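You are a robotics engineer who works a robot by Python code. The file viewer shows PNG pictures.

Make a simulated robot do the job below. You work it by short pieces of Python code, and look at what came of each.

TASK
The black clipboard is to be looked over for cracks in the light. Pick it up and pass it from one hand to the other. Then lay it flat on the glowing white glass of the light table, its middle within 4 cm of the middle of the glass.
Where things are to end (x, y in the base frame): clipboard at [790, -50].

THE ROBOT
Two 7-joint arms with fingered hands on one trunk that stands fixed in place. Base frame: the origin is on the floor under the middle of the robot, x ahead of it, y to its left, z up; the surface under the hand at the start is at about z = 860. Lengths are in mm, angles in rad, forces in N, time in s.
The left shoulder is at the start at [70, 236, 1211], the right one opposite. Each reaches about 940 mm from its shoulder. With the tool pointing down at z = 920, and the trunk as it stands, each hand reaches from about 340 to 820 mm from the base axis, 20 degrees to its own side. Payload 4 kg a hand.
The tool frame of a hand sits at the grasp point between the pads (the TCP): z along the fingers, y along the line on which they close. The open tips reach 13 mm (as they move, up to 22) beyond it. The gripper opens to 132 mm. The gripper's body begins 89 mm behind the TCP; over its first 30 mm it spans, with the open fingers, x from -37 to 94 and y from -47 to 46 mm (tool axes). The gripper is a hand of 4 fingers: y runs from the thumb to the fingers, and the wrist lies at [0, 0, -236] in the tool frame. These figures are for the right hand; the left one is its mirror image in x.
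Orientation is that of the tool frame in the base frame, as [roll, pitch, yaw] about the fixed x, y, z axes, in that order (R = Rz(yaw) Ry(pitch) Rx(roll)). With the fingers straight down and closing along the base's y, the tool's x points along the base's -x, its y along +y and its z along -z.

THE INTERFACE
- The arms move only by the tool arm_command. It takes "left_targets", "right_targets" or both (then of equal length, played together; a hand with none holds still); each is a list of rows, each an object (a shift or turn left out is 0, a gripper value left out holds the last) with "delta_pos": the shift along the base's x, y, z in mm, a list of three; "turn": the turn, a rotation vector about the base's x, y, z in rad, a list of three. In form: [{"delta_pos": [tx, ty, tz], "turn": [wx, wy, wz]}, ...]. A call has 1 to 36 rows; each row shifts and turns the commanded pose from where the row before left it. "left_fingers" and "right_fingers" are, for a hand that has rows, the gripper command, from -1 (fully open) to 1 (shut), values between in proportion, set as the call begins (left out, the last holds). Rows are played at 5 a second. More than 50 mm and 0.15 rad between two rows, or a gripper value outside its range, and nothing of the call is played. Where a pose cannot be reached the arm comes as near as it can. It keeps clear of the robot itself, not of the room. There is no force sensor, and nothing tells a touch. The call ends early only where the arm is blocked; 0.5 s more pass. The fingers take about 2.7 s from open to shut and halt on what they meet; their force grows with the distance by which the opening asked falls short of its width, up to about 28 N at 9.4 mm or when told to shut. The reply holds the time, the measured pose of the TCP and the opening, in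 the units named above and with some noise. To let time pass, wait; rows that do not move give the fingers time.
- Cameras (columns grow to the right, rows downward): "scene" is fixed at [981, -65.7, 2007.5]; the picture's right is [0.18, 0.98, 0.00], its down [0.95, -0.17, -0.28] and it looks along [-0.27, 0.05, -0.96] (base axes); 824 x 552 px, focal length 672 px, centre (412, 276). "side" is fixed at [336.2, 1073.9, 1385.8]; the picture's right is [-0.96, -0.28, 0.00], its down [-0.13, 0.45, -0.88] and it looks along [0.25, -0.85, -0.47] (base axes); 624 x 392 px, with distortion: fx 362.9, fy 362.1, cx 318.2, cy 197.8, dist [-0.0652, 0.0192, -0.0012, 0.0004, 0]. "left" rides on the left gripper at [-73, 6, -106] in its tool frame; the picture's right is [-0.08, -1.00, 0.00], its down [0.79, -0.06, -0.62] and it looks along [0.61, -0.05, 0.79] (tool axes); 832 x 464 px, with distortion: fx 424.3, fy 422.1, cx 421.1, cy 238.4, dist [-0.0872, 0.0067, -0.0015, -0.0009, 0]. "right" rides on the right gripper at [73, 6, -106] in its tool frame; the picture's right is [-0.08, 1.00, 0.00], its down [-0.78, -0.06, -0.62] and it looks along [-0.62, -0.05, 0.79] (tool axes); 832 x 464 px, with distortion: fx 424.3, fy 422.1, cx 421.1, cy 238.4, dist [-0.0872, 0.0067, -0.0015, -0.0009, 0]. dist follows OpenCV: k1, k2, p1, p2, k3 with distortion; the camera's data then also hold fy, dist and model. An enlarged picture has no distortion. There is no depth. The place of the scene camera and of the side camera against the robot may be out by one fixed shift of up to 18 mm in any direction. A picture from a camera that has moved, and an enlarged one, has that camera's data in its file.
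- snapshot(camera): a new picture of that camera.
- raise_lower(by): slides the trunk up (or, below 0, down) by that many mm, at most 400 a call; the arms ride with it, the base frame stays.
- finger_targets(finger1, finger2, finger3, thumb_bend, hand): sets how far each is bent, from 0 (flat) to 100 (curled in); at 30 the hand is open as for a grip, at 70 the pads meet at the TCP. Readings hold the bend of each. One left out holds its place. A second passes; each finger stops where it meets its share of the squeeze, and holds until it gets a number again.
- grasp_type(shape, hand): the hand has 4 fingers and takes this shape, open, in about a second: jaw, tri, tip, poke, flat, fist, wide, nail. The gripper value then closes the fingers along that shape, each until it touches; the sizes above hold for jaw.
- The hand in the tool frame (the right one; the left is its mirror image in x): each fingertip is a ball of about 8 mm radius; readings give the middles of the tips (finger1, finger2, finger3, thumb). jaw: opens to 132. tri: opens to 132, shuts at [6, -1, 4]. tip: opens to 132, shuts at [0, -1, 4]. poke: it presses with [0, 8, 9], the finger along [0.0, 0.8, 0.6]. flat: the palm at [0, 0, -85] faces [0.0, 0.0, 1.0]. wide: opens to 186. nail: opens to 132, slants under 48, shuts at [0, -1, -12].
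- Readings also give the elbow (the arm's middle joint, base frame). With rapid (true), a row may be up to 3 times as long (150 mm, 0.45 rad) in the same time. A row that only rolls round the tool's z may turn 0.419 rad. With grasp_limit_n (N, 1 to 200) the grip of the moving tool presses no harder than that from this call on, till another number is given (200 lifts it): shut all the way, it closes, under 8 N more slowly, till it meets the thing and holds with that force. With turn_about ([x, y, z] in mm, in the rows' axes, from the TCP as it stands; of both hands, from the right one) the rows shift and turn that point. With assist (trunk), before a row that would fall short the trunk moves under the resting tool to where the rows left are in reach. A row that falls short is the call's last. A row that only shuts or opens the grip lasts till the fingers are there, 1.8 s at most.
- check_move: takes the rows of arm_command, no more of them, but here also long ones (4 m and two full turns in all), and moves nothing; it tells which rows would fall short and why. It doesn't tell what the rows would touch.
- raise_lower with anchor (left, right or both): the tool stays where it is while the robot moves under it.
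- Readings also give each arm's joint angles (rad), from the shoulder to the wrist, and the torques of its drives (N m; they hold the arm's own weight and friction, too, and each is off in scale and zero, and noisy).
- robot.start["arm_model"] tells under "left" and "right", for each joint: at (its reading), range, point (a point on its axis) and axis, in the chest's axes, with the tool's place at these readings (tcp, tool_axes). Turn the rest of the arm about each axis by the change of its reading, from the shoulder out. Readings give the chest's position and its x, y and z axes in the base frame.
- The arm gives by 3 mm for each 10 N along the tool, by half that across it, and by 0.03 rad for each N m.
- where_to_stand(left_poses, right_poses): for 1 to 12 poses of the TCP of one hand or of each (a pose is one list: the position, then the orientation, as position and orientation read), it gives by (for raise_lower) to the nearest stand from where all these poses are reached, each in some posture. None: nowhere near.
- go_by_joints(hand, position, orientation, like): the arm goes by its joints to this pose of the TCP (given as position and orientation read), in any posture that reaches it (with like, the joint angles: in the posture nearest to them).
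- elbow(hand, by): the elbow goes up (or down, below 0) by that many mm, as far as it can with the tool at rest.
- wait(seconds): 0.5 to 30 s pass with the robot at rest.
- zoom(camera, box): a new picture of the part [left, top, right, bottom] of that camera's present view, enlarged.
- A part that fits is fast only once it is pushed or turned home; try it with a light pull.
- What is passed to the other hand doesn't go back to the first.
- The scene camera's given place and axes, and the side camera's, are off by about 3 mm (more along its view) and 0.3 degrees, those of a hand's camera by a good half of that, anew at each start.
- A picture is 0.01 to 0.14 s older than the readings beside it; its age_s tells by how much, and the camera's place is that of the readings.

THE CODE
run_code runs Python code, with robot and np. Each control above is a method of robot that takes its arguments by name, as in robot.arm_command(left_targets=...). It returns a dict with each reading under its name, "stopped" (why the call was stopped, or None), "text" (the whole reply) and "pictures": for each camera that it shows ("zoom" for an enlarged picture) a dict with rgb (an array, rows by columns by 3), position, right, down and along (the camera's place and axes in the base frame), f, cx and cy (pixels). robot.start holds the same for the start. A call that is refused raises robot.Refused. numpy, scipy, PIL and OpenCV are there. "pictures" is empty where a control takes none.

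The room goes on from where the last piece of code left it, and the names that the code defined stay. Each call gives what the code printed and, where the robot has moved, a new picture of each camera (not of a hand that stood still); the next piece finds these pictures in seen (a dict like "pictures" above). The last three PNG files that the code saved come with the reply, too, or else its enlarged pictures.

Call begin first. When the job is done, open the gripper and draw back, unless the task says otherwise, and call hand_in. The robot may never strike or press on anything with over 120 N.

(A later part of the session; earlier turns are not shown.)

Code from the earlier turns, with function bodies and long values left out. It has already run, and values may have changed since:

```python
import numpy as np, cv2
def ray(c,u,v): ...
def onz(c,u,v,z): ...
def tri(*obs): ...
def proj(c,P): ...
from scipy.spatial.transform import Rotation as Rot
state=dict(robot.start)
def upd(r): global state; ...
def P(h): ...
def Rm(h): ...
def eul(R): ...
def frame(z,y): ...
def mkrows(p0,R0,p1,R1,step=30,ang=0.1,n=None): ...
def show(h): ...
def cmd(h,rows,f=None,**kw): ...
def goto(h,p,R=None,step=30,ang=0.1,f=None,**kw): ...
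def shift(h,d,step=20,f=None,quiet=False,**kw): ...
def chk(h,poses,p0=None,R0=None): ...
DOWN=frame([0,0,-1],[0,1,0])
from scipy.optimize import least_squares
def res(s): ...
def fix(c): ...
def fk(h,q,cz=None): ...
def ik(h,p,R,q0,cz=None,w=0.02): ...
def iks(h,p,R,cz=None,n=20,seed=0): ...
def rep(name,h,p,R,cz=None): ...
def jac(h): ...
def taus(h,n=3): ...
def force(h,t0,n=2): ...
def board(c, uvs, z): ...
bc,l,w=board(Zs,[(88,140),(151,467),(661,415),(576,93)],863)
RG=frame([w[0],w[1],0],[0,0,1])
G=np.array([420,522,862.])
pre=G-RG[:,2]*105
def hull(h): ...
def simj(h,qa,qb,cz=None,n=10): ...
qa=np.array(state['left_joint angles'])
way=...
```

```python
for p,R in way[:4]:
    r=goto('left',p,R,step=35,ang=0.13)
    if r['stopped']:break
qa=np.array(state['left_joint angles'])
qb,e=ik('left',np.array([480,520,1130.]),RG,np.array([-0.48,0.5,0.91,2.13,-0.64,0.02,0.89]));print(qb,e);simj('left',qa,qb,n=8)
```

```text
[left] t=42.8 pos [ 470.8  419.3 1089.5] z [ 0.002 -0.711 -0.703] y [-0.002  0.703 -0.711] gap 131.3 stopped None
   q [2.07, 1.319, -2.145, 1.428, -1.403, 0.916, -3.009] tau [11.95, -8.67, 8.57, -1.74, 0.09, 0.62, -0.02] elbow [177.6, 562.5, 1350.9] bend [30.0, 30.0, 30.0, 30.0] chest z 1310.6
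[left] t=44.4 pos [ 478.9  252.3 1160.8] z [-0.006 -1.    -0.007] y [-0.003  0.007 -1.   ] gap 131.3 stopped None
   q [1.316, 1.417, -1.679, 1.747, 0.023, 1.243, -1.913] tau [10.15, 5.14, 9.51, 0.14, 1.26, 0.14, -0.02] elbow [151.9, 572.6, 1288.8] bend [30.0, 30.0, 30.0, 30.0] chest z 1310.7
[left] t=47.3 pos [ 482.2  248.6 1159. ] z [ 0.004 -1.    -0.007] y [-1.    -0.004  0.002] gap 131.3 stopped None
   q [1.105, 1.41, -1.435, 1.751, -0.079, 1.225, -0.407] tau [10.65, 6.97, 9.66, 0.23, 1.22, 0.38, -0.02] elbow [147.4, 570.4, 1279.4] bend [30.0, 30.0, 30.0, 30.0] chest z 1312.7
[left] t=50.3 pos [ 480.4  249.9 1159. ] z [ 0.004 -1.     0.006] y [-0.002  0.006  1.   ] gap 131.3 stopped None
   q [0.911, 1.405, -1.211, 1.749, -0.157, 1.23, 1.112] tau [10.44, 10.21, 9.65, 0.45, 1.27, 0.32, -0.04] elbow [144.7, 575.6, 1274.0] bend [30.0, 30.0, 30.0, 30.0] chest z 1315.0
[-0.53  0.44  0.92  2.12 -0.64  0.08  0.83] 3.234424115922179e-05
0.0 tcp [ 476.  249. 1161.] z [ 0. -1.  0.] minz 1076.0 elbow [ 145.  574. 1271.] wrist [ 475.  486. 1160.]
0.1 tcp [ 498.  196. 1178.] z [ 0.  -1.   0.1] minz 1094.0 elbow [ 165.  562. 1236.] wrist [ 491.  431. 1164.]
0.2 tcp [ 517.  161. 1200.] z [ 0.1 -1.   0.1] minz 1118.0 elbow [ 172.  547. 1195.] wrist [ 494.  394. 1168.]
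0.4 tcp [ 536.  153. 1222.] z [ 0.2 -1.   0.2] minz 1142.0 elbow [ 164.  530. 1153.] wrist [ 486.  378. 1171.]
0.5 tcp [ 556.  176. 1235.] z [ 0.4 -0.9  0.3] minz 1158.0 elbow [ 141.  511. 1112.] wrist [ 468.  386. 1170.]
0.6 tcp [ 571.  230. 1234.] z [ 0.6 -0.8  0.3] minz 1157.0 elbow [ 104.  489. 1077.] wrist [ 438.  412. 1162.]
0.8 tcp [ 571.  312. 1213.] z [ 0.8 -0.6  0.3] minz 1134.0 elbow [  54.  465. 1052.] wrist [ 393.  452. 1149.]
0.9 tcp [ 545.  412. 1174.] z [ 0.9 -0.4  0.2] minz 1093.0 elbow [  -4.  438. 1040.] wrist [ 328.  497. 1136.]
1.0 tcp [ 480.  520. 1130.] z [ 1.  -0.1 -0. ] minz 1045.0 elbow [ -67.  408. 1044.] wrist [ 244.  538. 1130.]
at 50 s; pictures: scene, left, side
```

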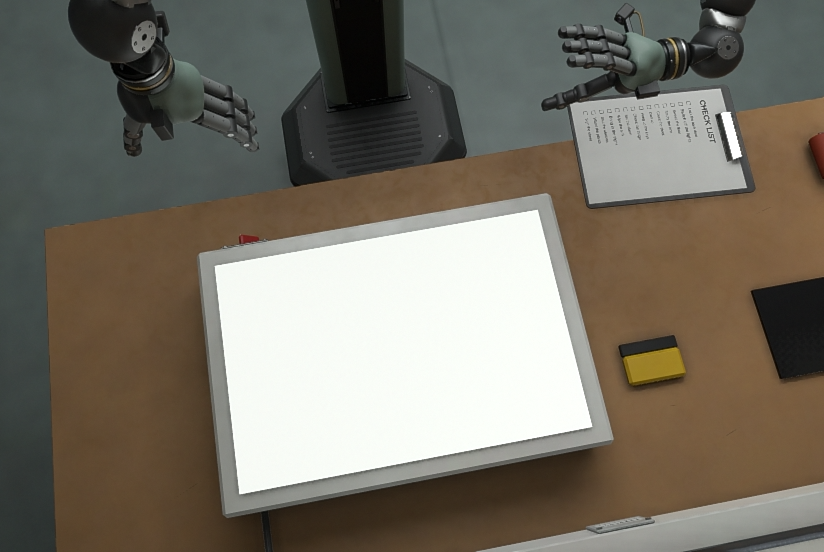

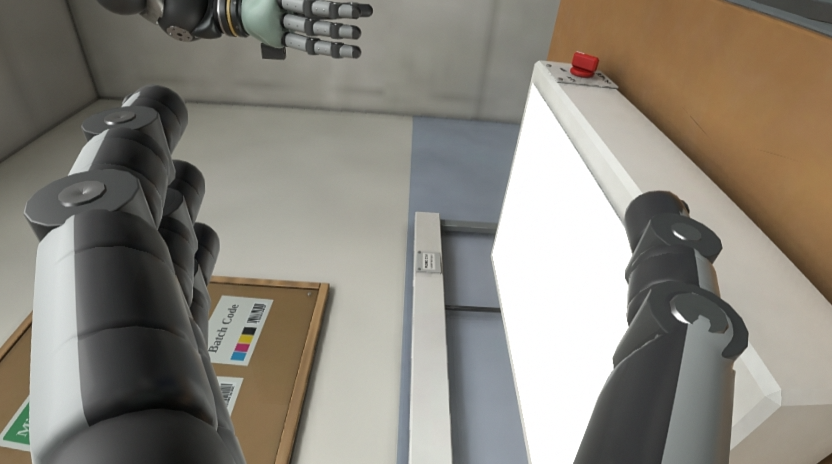

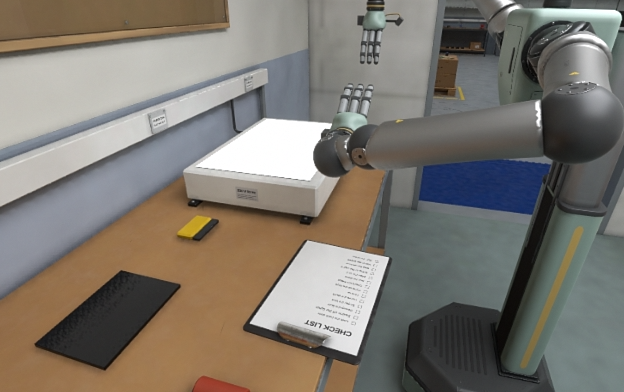

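```python
try:
    r=upd(robot.go_by_joints(hand='left',position=[480,520,1130],orientation=eul(RG),like=qb.tolist()));show('left')
except robot.Refused as e: print('refused',e)
HL=frame([0,-1,0],[0,0,1])
chk('left',[(pre+[0,0,170],RG),(pre,RG),(G,RG),(G+[0,0,200],RG),([480,400,1130],frame([1,-0.5,0],[0,0,1])),([510,230,1150],frame([1,-1.5,0],[0,0,1])),([500,60,1150],HL)])
```

```text
[left] t=54.6 pos [ 480.6  520.7 1129.5] z [ 0.997 -0.077  0.002] y [-0.002 -0.002  1.   ] gap 131.3 stopped None
   q [-0.805, 0.634, 0.819, 2.138, -0.258, 0.131, 0.949] tau [-1.71, 9.95, 7.64, 5.15, 1.75, 0.4, -0.04] elbow [-110.0, 458.5, 1115.5] bend [30.0, 30.0, 30.0, 30.0] chest z 1314.7
every row is in reach
left fingertips at the last pose, as now bent (base frame): [[477.0, 53.0, 1225.0], [500.0, 53.0, 1224.0], [523.0, 54.0, 1224.0], [499.0, 56.0, 1074.0]]
at 55 s; pictures: scene, left, side
```

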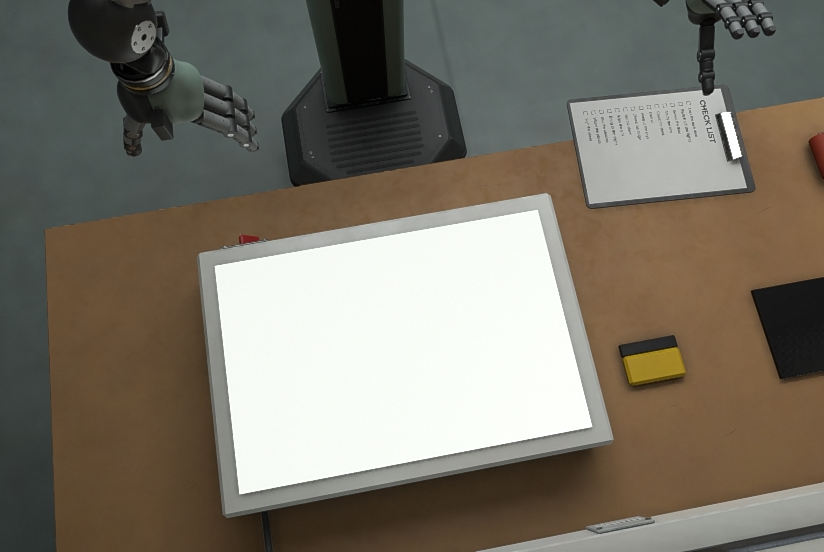

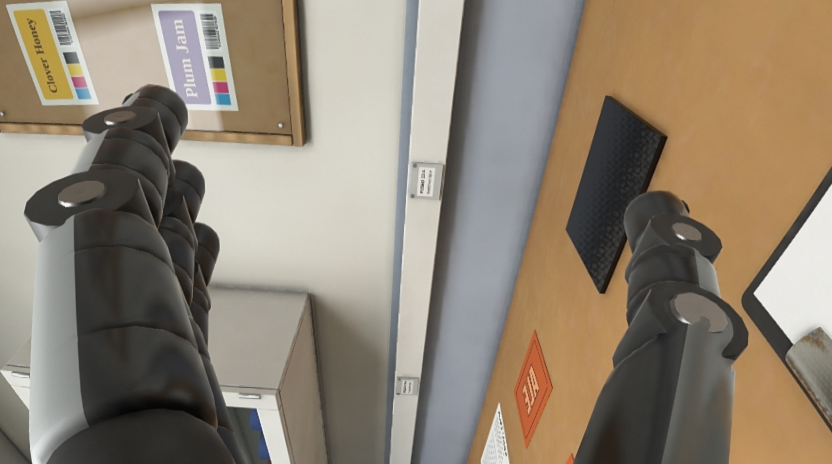

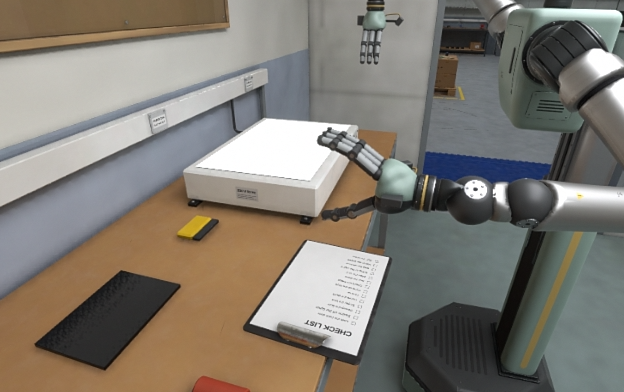

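```python
goto('left',pre+[0,0,170],RG,step=25)
goto('left',pre,RG,step=25)
for f in(-0.5,0,0.5,1.0):
    cmd('left',[{}]*8,f);print(f,state['left_finger_gap'],state['left_bend'],state['left_fingertips'])
zz=robot.zoom(camera='side',box=[330,250,490,360])
cmd('left',[{}]*8,0.35);print(state['left_finger_gap'],state['left_bend'],state['left_fingertips'])
zz2=robot.zoom(camera='side',box=[330,250,490,360])
```

```text
[left] t=56.8 pos [ 314.   527.7 1034.4] z [ 0.997 -0.076 -0.001] y [ 0.001 -0.004  1.   ] gap 131.3 stopped None
   q [-0.944, 0.197, 0.979, 2.039, -0.546, 0.572, 0.641] tau [-7.82, 7.11, 6.63, 5.21, 1.04, 0.61, 0.02] elbow [-192.0, 331.4, 1104.0] bend [30.0, 30.0, 30.0, 30.0] chest z 1316.2
[left] t=58.7 pos [316.1 533.  861.4] z [ 0.997 -0.078  0.003] y [-0.002  0.008  1.   ] gap 131.3 stopped None
   q [-0.761, 0.307, 0.663, 1.496, -0.511, 0.817, 0.307] tau [-6.81, 8.07, 5.78, 5.22, 0.42, 0.82, 0.01] elbow [-138.3, 361.0, 1062.9] bend [30.0, 30.0, 30.0, 30.0] chest z 1316.3
-0.5 98.7 [40.0, 40.0, 40.0, 41.0] [[-23.0, 56.7, 6.7], [0.5, 56.8, 5.1], [22.6, 57.0, 6.2], [-0.3, -58.8, 4.1]]
0 65.7 [50.0, 50.0, 50.0, 50.0] [[-22.9, 40.3, 5.7], [0.7, 41.7, 4.9], [23.1, 41.1, 4.9], [0.0, -43.1, 2.6]]
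0.5 33.4 [60.0, 60.0, 60.0, 60.0] [[-22.7, 23.6, 5.2], [0.1, 24.1, 5.0], [23.0, 23.8, 5.3], [-0.9, -26.0, 3.6]]
1.0 0.0 [77.0, 68.0, 77.0, 73.0] [[-23.2, -7.1, -0.2], [-0.1, 11.0, 7.1], [22.7, -7.2, 0.4], [-0.5, 0.1, 0.0]]
42.7 [57.0, 57.0, 57.0, 57.0] [[-22.8, 28.3, 6.1], [-0.9, 29.2, 5.3], [22.8, 29.2, 5.4], [-0.2, -30.6, 3.5]]
at 73 s; pictures: scene, left, side, 092_zoom.png, 094_zoom.png
```

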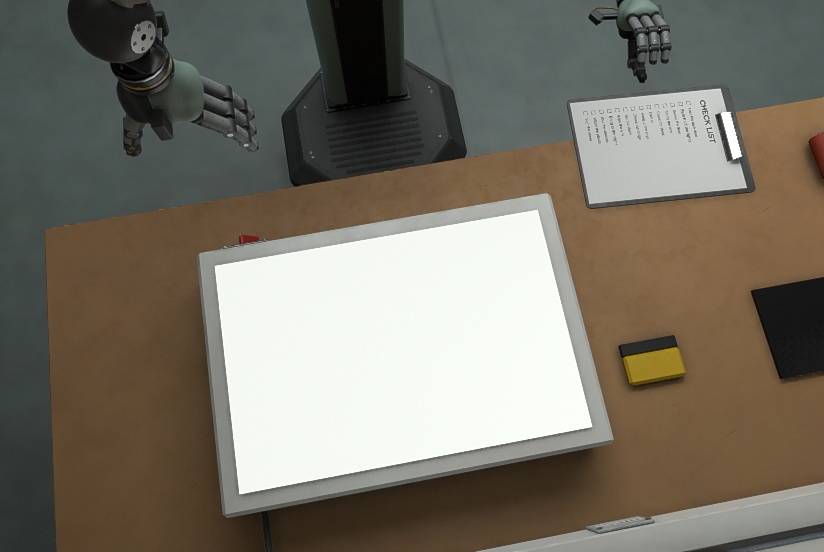

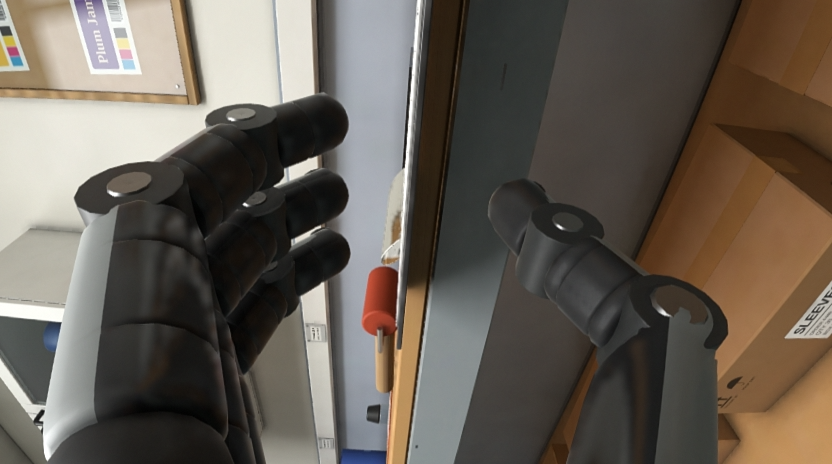

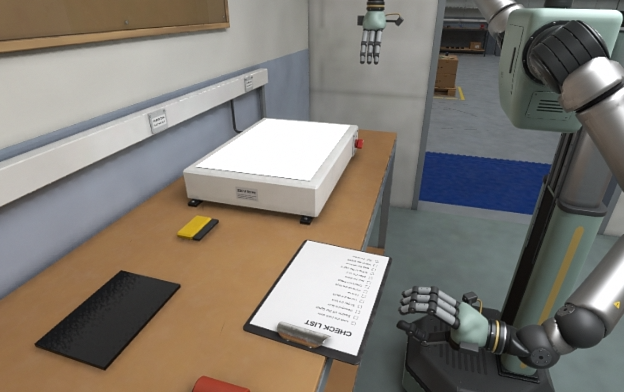

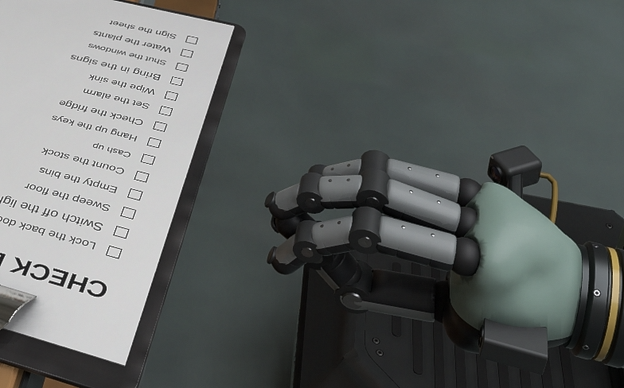

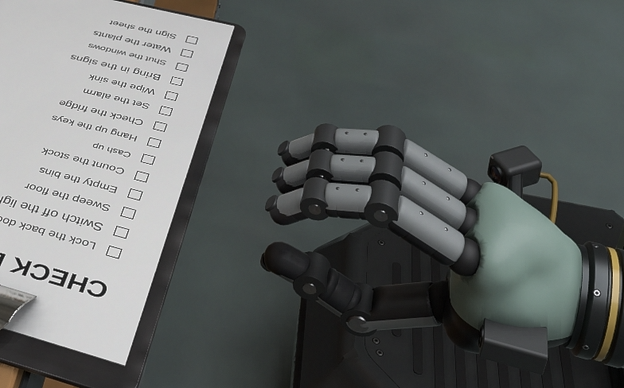

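```python
c=seen['left']
def onplane(c,u,v,p0,n):
    o,d=ray(c,u,v);return o+d*((np.array(p0)-o)@n)/(d@n)
e0=bc-w*114
print([onplane(c,u,v,e0,w) for u,v in[(421,20),(430,20),(407,200),(414,200),(399,320),(404,320)]])
print('table edge',[onplane(c,u,v,[444,0,0],np.array([1.,0,0])) for u,v in[(392,420),(410,420),(465,20)]])
G=np.array([425,524,862.5])
goto('left',G-RG[:,2]*60,RG,step=12)
goto('left',G-RG[:,2]*12,RG,step=10)
zz=robot.zoom(camera='side',box=[280,250,440,360])
```

```text
[array([367.46, 483.96, 864.33]), array([367.44, 483.69, 861.19]), array([373.18, 559.31, 864.32]), array([373.16, 559.03, 861.17]), array([379.38, 640.94, 863.67]), array([379.36, 640.68, 860.82])]
table edge [array([444.  , 842.18, 862.17]), array([444.  , 840.69, 844.67]), array([444. , 489.6, 840.9])]
[left] t=74.1 pos [365.1 526.1 860.9] z [ 0.997 -0.078 -0.004] y [ 0.004 -0.002  1.   ] gap 42.7 stopped None
   q [-0.675, 0.321, 0.628, 1.515, -0.492, 0.709, 0.312] tau [-4.02, 10.0, 5.28, 5.59, 0.48, 0.95, -0.05] elbow [-114.3, 360.7, 1044.9] bend [57.0, 57.0, 57.0, 57.0] chest z 1316.2
[left] t=75.4 pos [412.3 525.7 860.8] z [ 0.997 -0.076  0.001] y [-0.001 -0.001  1.   ] gap 42.7 stopped None
   q [-0.572, 0.349, 0.585, 1.48, -0.478, 0.649, 0.316] tau [-2.75, 9.76, 5.29, 6.36, 0.55, 0.76, 0.04] elbow [-79.3, 368.1, 1032.7] bend [57.0, 57.0, 57.0, 57.0] chest z 1316.1
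at 75 s; pictures: scene, left, side, 098_zoom.png
```

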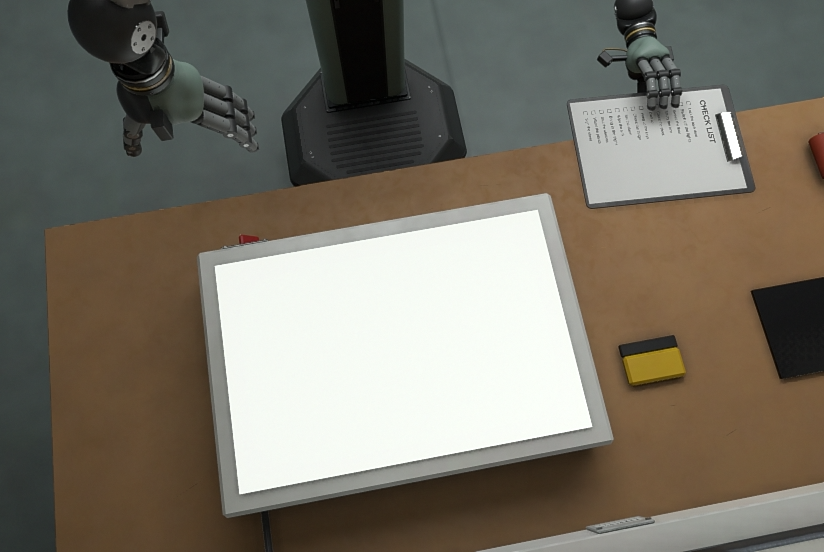

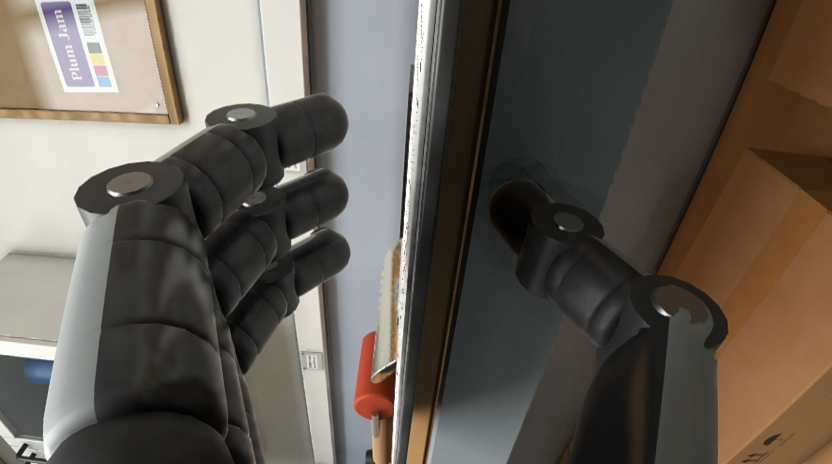

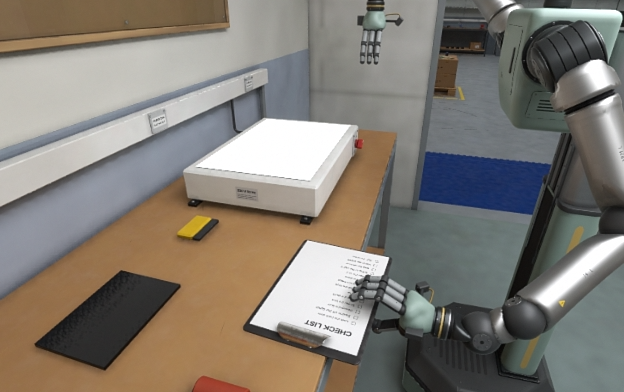

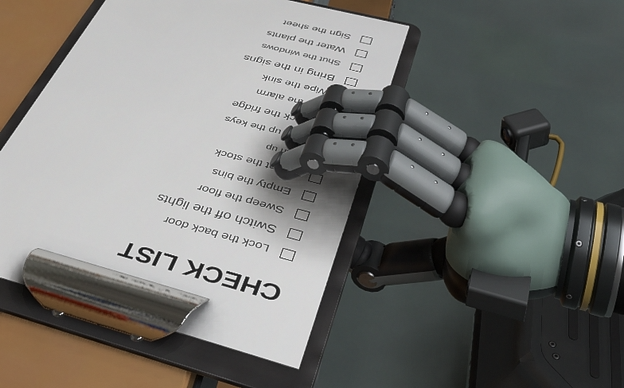

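```python
shift('left',[13,-1.2,2.4],step=5)
tfree,p=taus('left');print(tfree,p)
cmd('left',[{}]*4,0.7);print(state['left_finger_gap'],state['left_bend'],state['left_fingertips'])
cmd('left',[{}]*8,1.0);print(state['left_finger_gap'],state['left_bend'],state['left_fingertips'])
force('left',tfree);show('left')
zz=robot.zoom(camera='side',box=[230,220,450,380])
```

```text
[left] t=76.4 pos [423.8 524.8 863.8] z [ 0.997 -0.075 -0.001] y [0.001 0.002 1.   ] gap 42.8 stopped None
   q [-0.55, 0.354, 0.578, 1.482, -0.475, 0.62, 0.321] tau [0.25, 11.49, 4.35, 7.0, 0.46, 0.94, -0.07] elbow [-74.7, 371.6, 1028.3] bend [57.0, 57.0, 57.0, 57.0] chest z 1314.8
[-0.18 10.98  4.87  7.43  0.43  0.99  0.01] [423.8  524.77 863.73]
18.3 [64.0, 64.0, 64.0, 65.0] [[-22.9, 17.0, 5.3], [-0.3, 17.6, 5.4], [23.8, 17.7, 5.4], [-0.3, -19.2, 3.3]]
0.8 [71.0, 71.0, 71.0, 69.0] [[-23.3, 6.1, 3.7], [-0.2, 5.7, 4.9], [22.8, 6.0, 4.4], [-0.2, -8.8, 2.9]]
[425.7  524.9  864.05] [-1.33 -0.17  0.58 -0.88  0.22  0.14 -0.01] F [ 2.99 -0.84 -0.05]
[left] t=83.2 pos [425.7 524.9 864. ] z [ 0.997 -0.077  0.003] y [-0.003  0.001  1.   ] gap 0.8 stopped None
   q [-0.546, 0.354, 0.576, 1.478, -0.475, 0.625, 0.319] tau [-1.38, 10.82, 5.49, 6.35, 0.62, 1.13, 0.01] elbow [-75.0, 372.4, 1027.6] bend [71.0, 71.0, 71.0, 69.0] chest z 1316.4
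at 83 s; pictures: scene, left, side, 108_zoom.png
```

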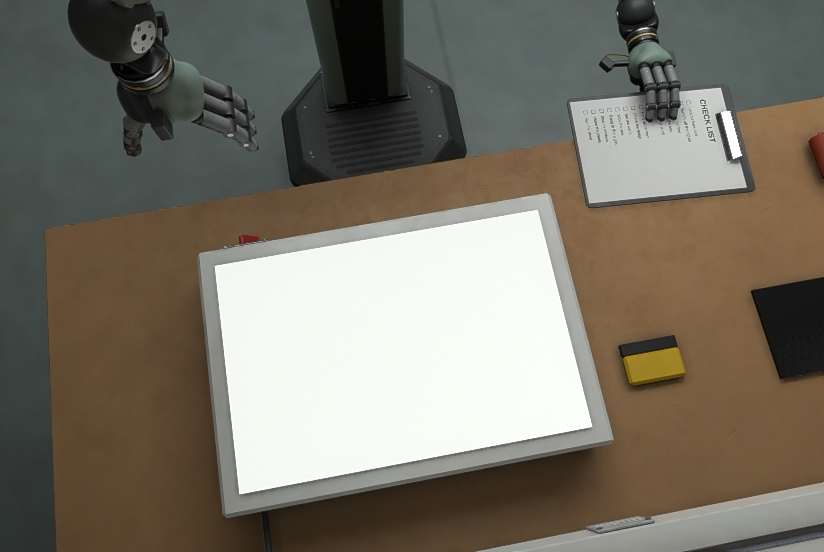

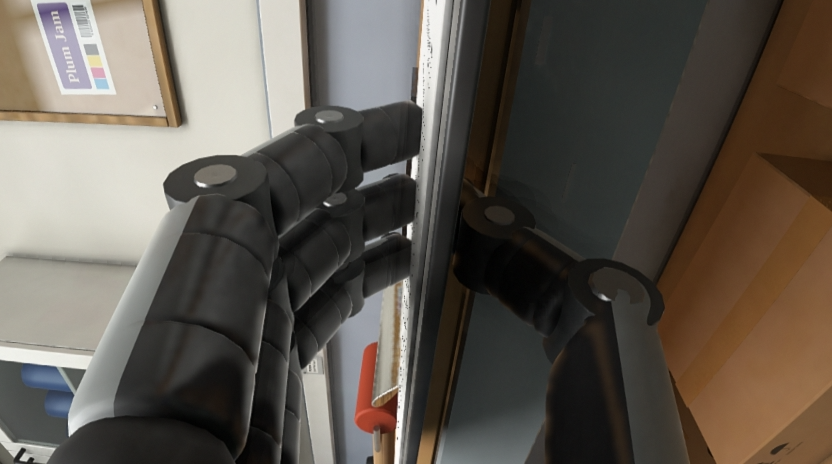

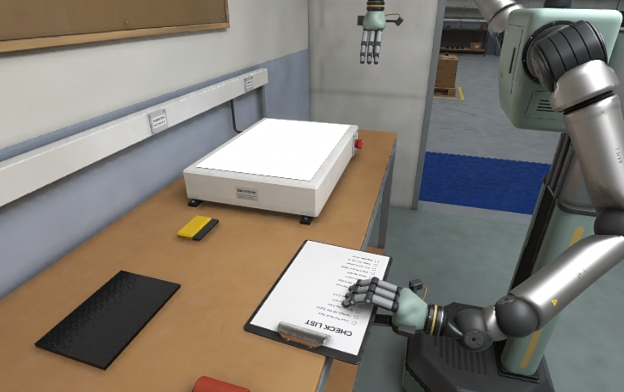

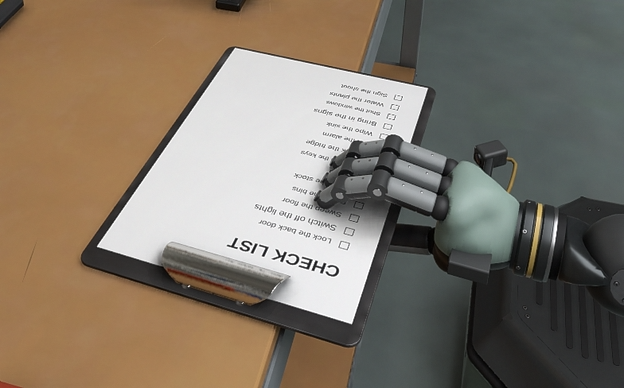

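```python
shift('left',[0,0,24],step=3)
force('left',tfree);print(state['left_fingertips'])
zz=robot.zoom(camera='side',box=[230,220,450,380])
zs=robot.zoom(camera='scene',box=[550,50,790,220])
```

```text
[left] t=85.2 pos [426.7 525.3 887.2] z [ 0.997 -0.077  0.001] y [-0.001  0.001  1.   ] gap 1.2 stopped None
   q [-0.578, 0.346, 0.614, 1.567, -0.482, 0.572, 0.36] tau [-1.97, 10.27, 6.03, 7.35, 0.87, 1.31, -0.06] elbow [-79.1, 370.8, 1030.0] bend [71.0, 71.0, 71.0, 69.0] chest z 1316.4
[426.6 525.3 887.2] [-1.2  -0.42  1.04 -0.46  0.37  0.3  -0.01] F [ 3.97 -0.79 -1.16]
[[-23.3, 6.1, 3.7], [-0.2, 5.7, 4.9], [22.8, 6.0, 4.4], [-0.2, -8.8, 2.9]]
at 86 s; pictures: scene, left, side, 113_zoom.png, 114_zoom.png
```

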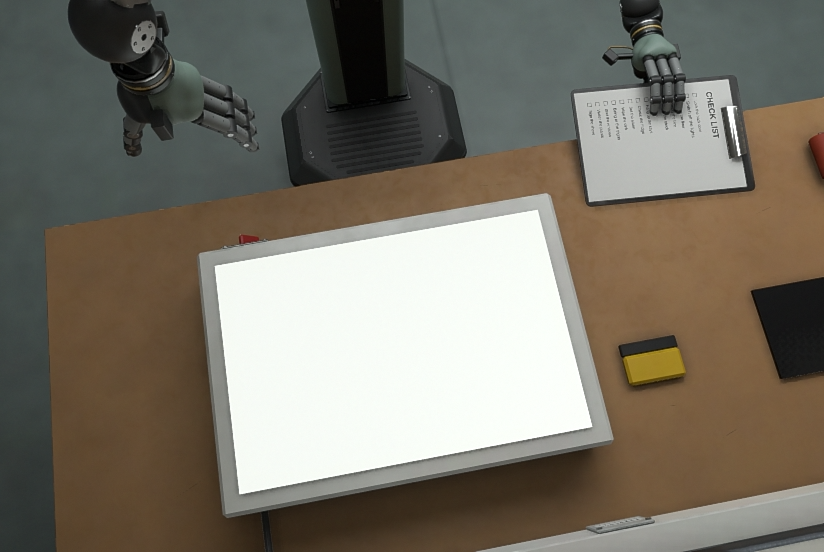

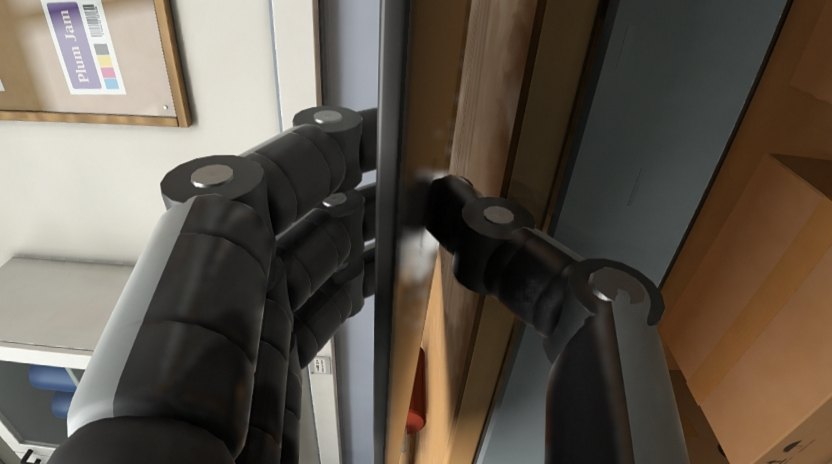

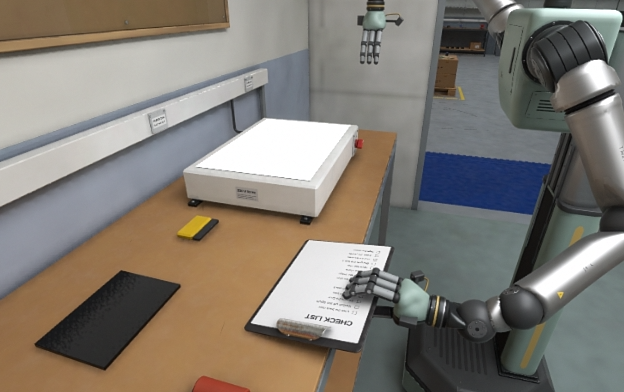

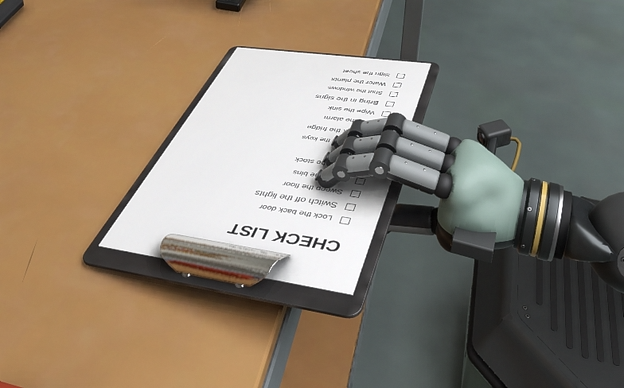

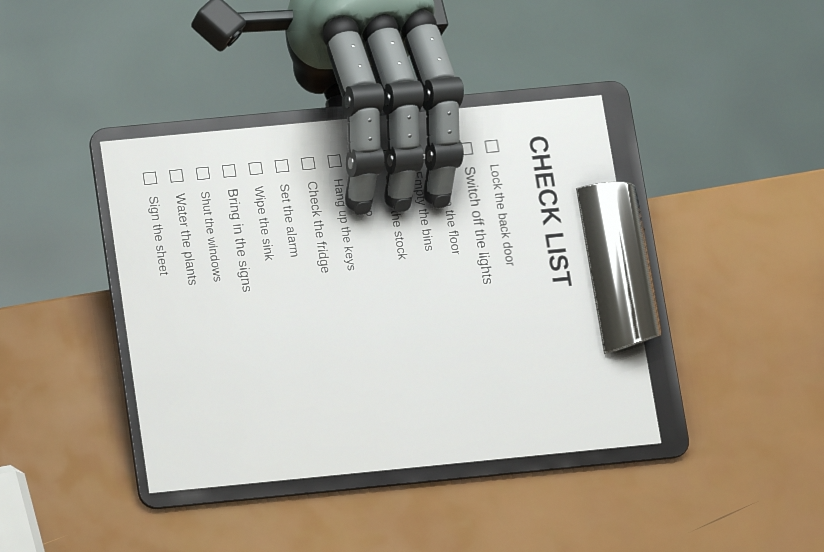

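```python
PW,PL=209.4,295.6
MOD=np.array([[-PW/2,-PL/2,0],[PW/2,-PL/2,0],[PW/2,PL/2,0],[-PW/2,PL/2,0]])-[0,4.5,0]  # board frame: x across (w), y toward the clip
def fitboard(obs,x0):
    # obs: list of (camera,[4 uv or None])
    def f(x):
        Pw=MOD@Rot.from_rotvec(x[3:]).as_matrix().T+x[:3];r=[]
        for c,uvs in obs:
            pr=proj(c,Pw)
            for i,uv in enumerate(uvs):
                if uv is not None: r+=list((pr[i]-uv)/c['f']*np.linalg.norm(Pw[i]-c['position']))
        return np.array(r)
    o=least_squares(f,np.array(x0,float));R=Rot.from_rotvec(o.x[3:]).as_matrix()
    B=np.array([[-114,-158.5,0],[114,-158.5,0],[114,158.5,0],[-114,158.5,0]])@R.T+o.x[:3]
    with np.printoptions(precision=3): print('centre',o.x[:3].round(1),'w',R[:,0],'l',R[:,1],'n',R[:,2],'rms',np.sqrt((o.fun**2).mean()).round(2))
    print('   corners',B.round(1).tolist())
    return o.x,R
def zm(cam,box): return fix(robot.zoom(camera=cam,box=box)['pictures']['zoom'])
xb,RB=fitboard([(fix(zs['pictures']['zoom']),[(101,142),(150,492),(661,442),(601,95)]),(fix(zz['pictures']['zoom']),[(431,64),(239,48),(98,246),(353,295)])],[483,505,870,0,0,0])
shift('left',[3,0,30],step=3)
force('left',tfree);print(state['left_fingertips'])
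A=zm('side',[230,200,450,360]);B=zm('scene',[550,50,790,220])
```

```text
centre [480.3 505.  879.8] w [ 0.986 -0.079 -0.146] l [ 0.079  0.997 -0.002] n [ 0.145 -0.01   0.989] rms 1.03
   corners [[355.3, 355.9, 896.7], [580.2, 338.0, 863.5], [605.3, 654.0, 862.8], [380.5, 672.0, 896.1]]
[left] t=88.6 pos [430.  526.3 917. ] z [ 0.997 -0.077 -0.004] y [0.004 0.002 1.   ] gap 1.2 stopped None
   q [-0.6, 0.34, 0.656, 1.663, -0.489, 0.508, 0.414] tau [-0.82, 11.56, 6.21, 7.36, 1.04, 1.41, 0.01] elbow [-88.6, 373.4, 1034.6] bend [71.0, 71.0, 71.0, 69.0] chest z 1316.4
[430.35 526.3  917.3 ] [-1.03 -0.16  1.38  0.29  0.63  0.44 -0.05] F [ 4.81 -0.6  -2.61]
[[-23.2, 6.2, 3.6], [0.6, 6.5, 5.3], [22.8, 7.5, 4.3], [-0.2, -8.8, 2.9]]
at 90 s; pictures: scene, left, side, 119_zoom.png, 120_zoom.png
```

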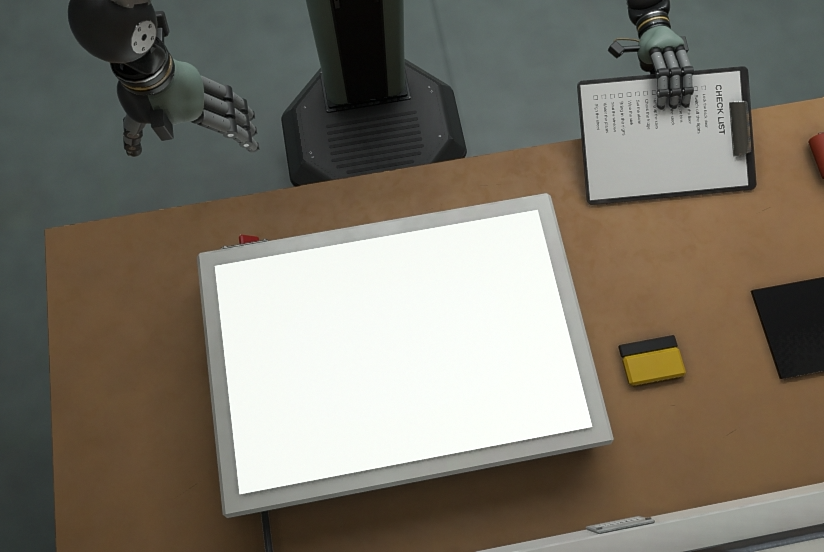

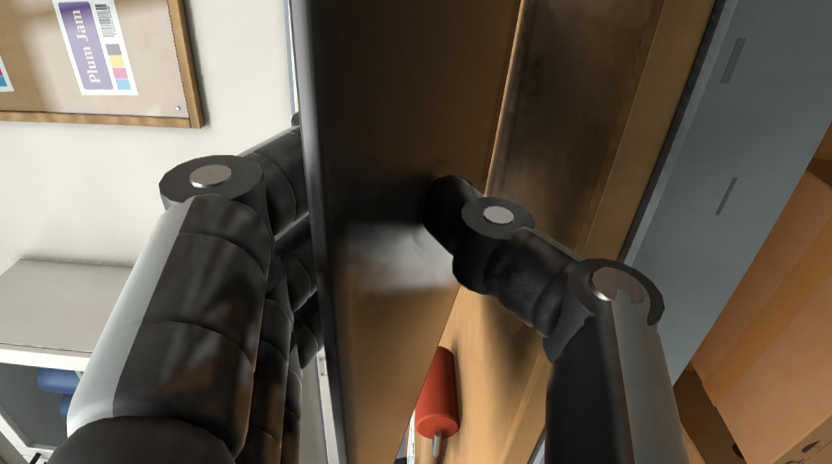

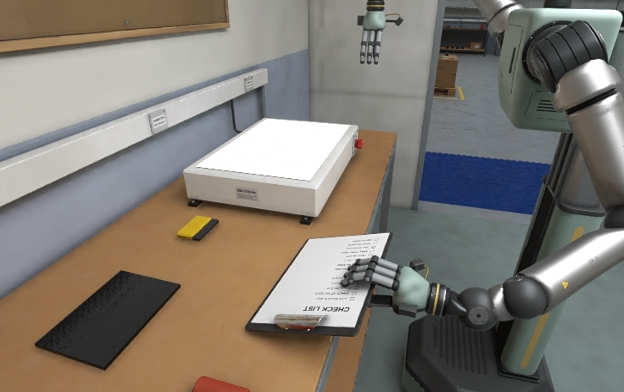

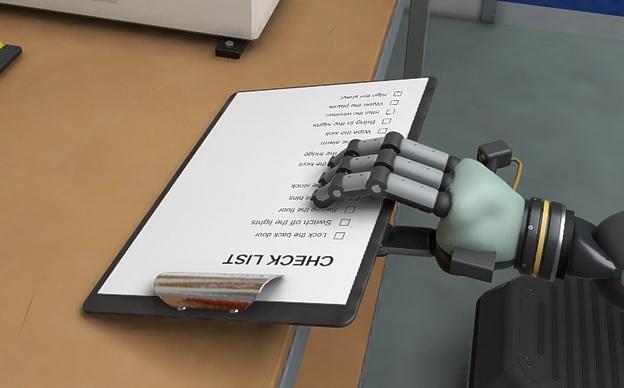

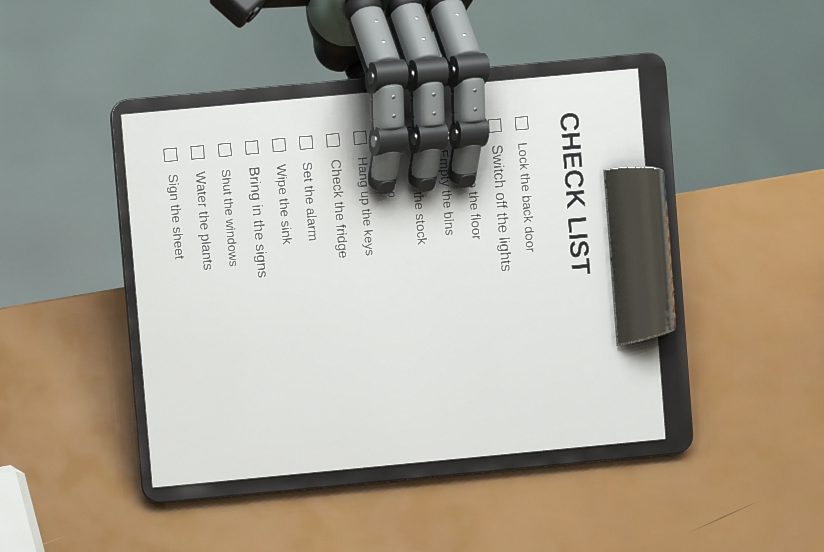

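```python
xb,RB=fitboard([(B,[(121,114),(153,487),(665,438),(638,68)]),(A,[(427,78),(238,92),(97,293),(346,305)])],xb)
shift('left',[2,0,20],step=3)
force('left',tfree);print(state['left_fingertips'])
A=zm('side',[230,200,450,360]);B=zm('scene',[550,50,790,220])
```

```text
centre [483.6 506.  901.4] w [ 0.948 -0.077 -0.309] l [ 0.079  0.997 -0.008] n [ 0.309 -0.017  0.951] rms 0.84
   corners [[363.1, 356.8, 937.9], [579.2, 339.2, 867.4], [604.2, 655.2, 864.9], [388.0, 672.8, 935.4]]
[left] t=91.6 pos [431.3 525.6 937.6] z [ 0.997 -0.077 -0.001] y [0.001 0.001 1.   ] gap 1.2 stopped None
   q [-0.616, 0.337, 0.682, 1.728, -0.492, 0.468, 0.447] tau [-2.07, 10.14, 6.27, 7.94, 1.15, 1.45, 0.01] elbow [-96.0, 368.3, 1039.3] bend [71.0, 71.0, 71.0, 69.0] chest z 1316.4
[431.2 525.5 937.4] [-1.16 -0.55  1.36  0.3   0.72  0.43 -0.05] F [ 5.59 -0.4  -2.61]
[[-23.2, 6.2, 3.6], [0.6, 6.5, 5.3], [23.5, 5.5, 5.6], [-0.2, -8.8, 2.9]]
at 93 s; pictures: scene, left, side, 125_zoom.png, 126_zoom.png
```

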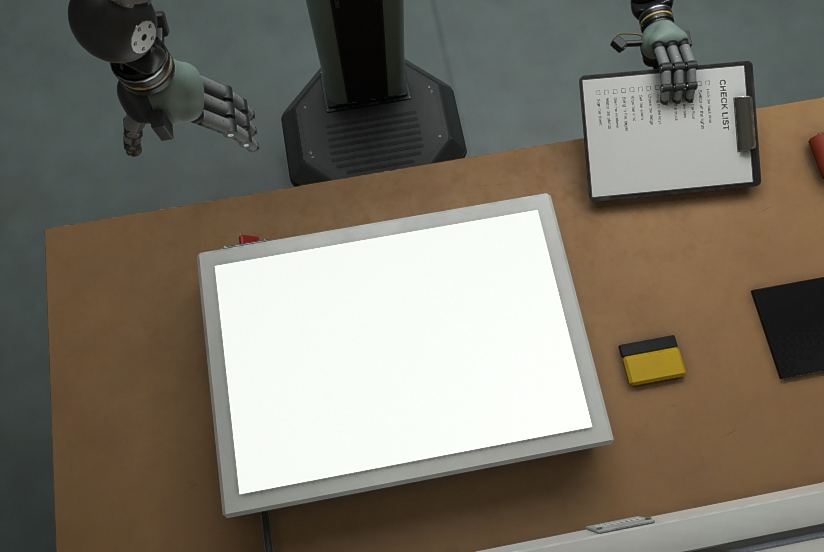

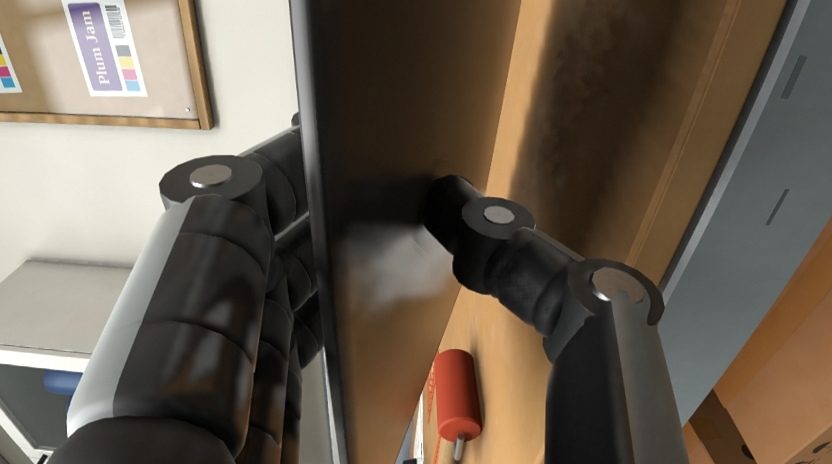

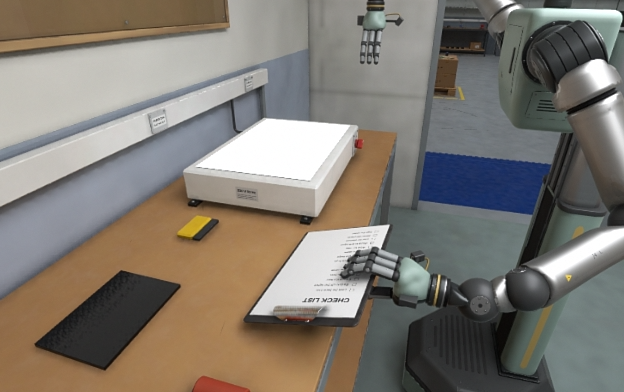

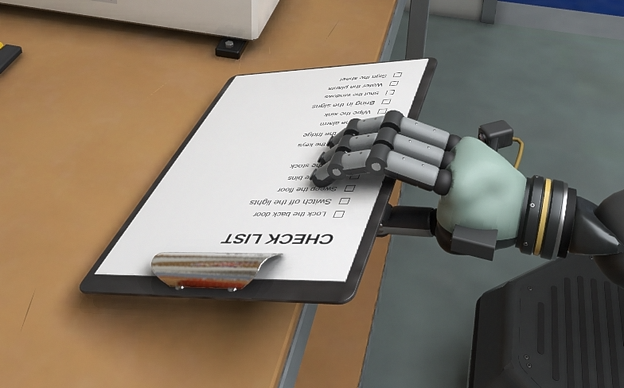

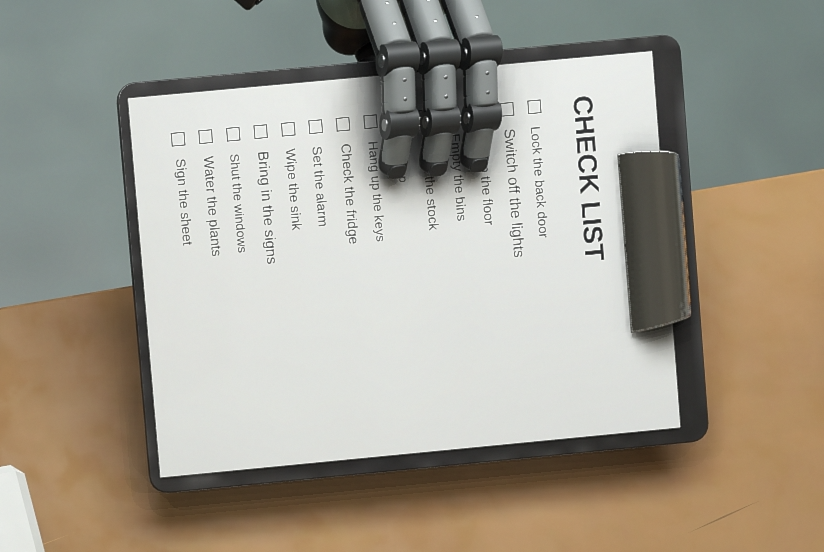

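```python
xb,RB=fitboard([(B,[(128,97),(161,477),(680,427),(652,51)]),(A,[(428,59),(235,76),(93,274),(346,281)])],xb)
def rel(h):
    R=Rm(h);return R.T@(xb[:3]-P(h)),R.T@RB
relp,relR=rel('left');print(relp);print(relR)
def lev(yaw,pitch):
    z=np.array([np.cos(yaw)*np.cos(pitch),np.sin(yaw)*np.cos(pitch),np.sin(pitch)]);return frame(z,[0,0,1])
yaw0=np.arctan2(RG[1,2],RG[0,2]);PIT=np.radians(17)
goto('left',[450,520,1010],lev(yaw0,PIT),step=8,ang=0.03)
HR=lev(np.pi/2,np.radians(15))
qa=np.array(state['right_joint angles'])
for tgt in([480,-220,1180],[520,-260,1250]):
  qb,e=ik('right',np.array(tgt,float),HR,np.array([0.6,1.1,-0.7,1.8,-0.4,1.0,1.1]));print(qb,e);simj('right',qa,qb,n=8)
rep('handR','right',[480,-60,1180],HR);rep('handL','left',[480,60,1180],lev(-np.pi/2,PIT))
```

```text
centre [485.5 504.6 921.2] w [ 0.947 -0.075 -0.311] l [ 0.076  0.997 -0.01 ] n [ 0.311 -0.015  0.95 ] rms 0.89
   corners [[365.4, 355.1, 958.2], [581.4, 337.9, 887.2], [605.5, 654.0, 884.2], [389.5, 671.2, 955.1]]
[-16.71 -16.18  55.73]
[[-0.    1.    0.01]
 [-0.31 -0.01  0.95]
 [ 0.95 -0.    0.31]]
[left] t=95.0 pos [ 452.4  517.7 1009.2] z [ 0.953 -0.074  0.294] y [-0.293  0.028  0.956] gap 1.2 stopped None
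   q [-0.504, 0.278, 0.693, 1.723, -0.447, 0.66, 0.443] tau [0.49, 11.01, 5.67, 8.16, 0.97, 1.32, 0.04] elbow [-68.2, 350.2, 1014.9] bend [71.0, 71.0, 71.0, 69.0] chest z 1317.6
[ 0.33  1.18 -0.54  1.73 -0.25  1.25  1.1 ] 0.00017837162736906084
0.0 tcp [ 526. -265. 1245.] z [ 0.  0. -1.] minz 1232.0 elbow [ 268. -408. 1547.] wrist [ 525. -265. 1482.]
0.1 tcp [ 527. -317. 1248.] z [ 0.1  0.2 -1. ] minz 1220.0 elbow [ 223. -460. 1536.] wrist [ 514. -360. 1480.]
0.2 tcp [ 521. -357. 1242.] z [ 0.1  0.4 -0.9] minz 1197.0 elbow [ 180. -504. 1509.] wrist [ 493. -445. 1460.]
0.4 tcp [ 513. -380. 1228.] z [ 0.2  0.6 -0.8] minz 1167.0 elbow [ 144. -540. 1469.] wrist [ 470. -512. 1419.]
0.5 tcp [ 505. -384. 1209.] z [ 0.2  0.7 -0.6] minz 1135.0 elbow [ 117. -565. 1418.] wrist [ 451. -556. 1361.]
0.6 tcp [ 499. -367. 1190.] z [ 0.2  0.9 -0.4] minz 1108.0 elbow [ 103. -579. 1360.] wrist [ 442. -571. 1294.]
0.8 tcp [ 495. -332. 1177.] z [ 0.2  1.  -0.2] minz 1091.0 elbow [ 102. -581. 1298.] wrist [ 445. -557. 1225.]
0.9 tcp [ 490. -281. 1173.] z [0.1 1.  0. ] minz 1088.0 elbow [ 117. -571. 1240.] wrist [ 459. -515. 1164.]
1.0 tcp [ 480. -220. 1180.] z [-0.   1.   0.3] minz 1101.0 elbow [ 143. -549. 1188.] wrist [ 480. -448. 1119.]
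[ 0.53  1.16 -0.5   1.6  -0.38  1.32  1.19] 9.981037919654647e-05
0.0 tcp [ 526. -265. 1245.] z [ 0.  0. -1.] minz 1232.0 elbow [ 268. -408. 1547.] wrist [ 525. -265. 1482.]
0.1 tcp [ 529. -320. 1264.] z [ 0.1  0.2 -1. ] minz 1234.0 elbow [ 218. -460. 1539.] wrist [ 511. -364. 1495.]
0.2 tcp [ 525. -364. 1272.] z [ 0.2  0.4 -0.9] minz 1225.0 elbow [ 171. -505. 1514.] wrist [ 486. -454. 1487.]
0.4 tcp [ 519. -392. 1271.] z [ 0.3  0.6 -0.8] minz 1208.0 elbow [ 132. -541. 1473.] wrist [ 460. -527. 1456.]
0.5 tcp [ 515. -403. 1262.] z [ 0.3  0.7 -0.6] minz 1186.0 elbow [ 107. -566. 1420.] wrist [ 442. -576. 1405.]
0.6 tcp [ 514. -394. 1251.] z [ 0.3  0.9 -0.4] minz 1168.0 elbow [  98. -579. 1361.] wrist [ 439. -598. 1343.]
0.8 tcp [ 518. -366. 1243.] z [ 0.3  0.9 -0.2] minz 1157.0 elbow [ 106. -581. 1300.] wrist [ 453. -590. 1280.]
0.9 tcp [ 521. -320. 1241.] z [0.2 1.  0.1] minz 1158.0 elbow [ 131. -570. 1246.] wrist [ 482. -552. 1226.]
1.0 tcp [ 520. -260. 1250.] z [-0.   1.   0.3] minz 1171.0 elbow [ 169. -548. 1201.] wrist [ 520. -488. 1189.]
handR right cz None 3
     0.61 [ 1.13  1.08 -1.67  1.9   0.42  0.84  1.34] elbow [ 243. -525. 1234.]
     0.14 [ 0.31  0.4   0.01  1.8  -1.32  0.61  0.63] elbow [ 196. -369. 1022.]
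     0.03 [ 0.32  0.32  0.09  1.78 -1.44  0.55  0.6 ] elbow [ 202. -346. 1015.]
handL left cz None 4
     0.63 [ 1.1   1.06 -1.66  1.89  0.46  0.85  1.35] elbow [ 245.  524. 1226.]
     0.15 [ 0.29  0.38  0.02  1.79 -1.32  0.62  0.62] elbow [ 194.  365. 1018.]
     0.03 [ 0.31  0.3   0.1   1.77 -1.44  0.56  0.58] elbow [ 200.  341. 1011.]
at 95 s; pictures: scene, left, side
```

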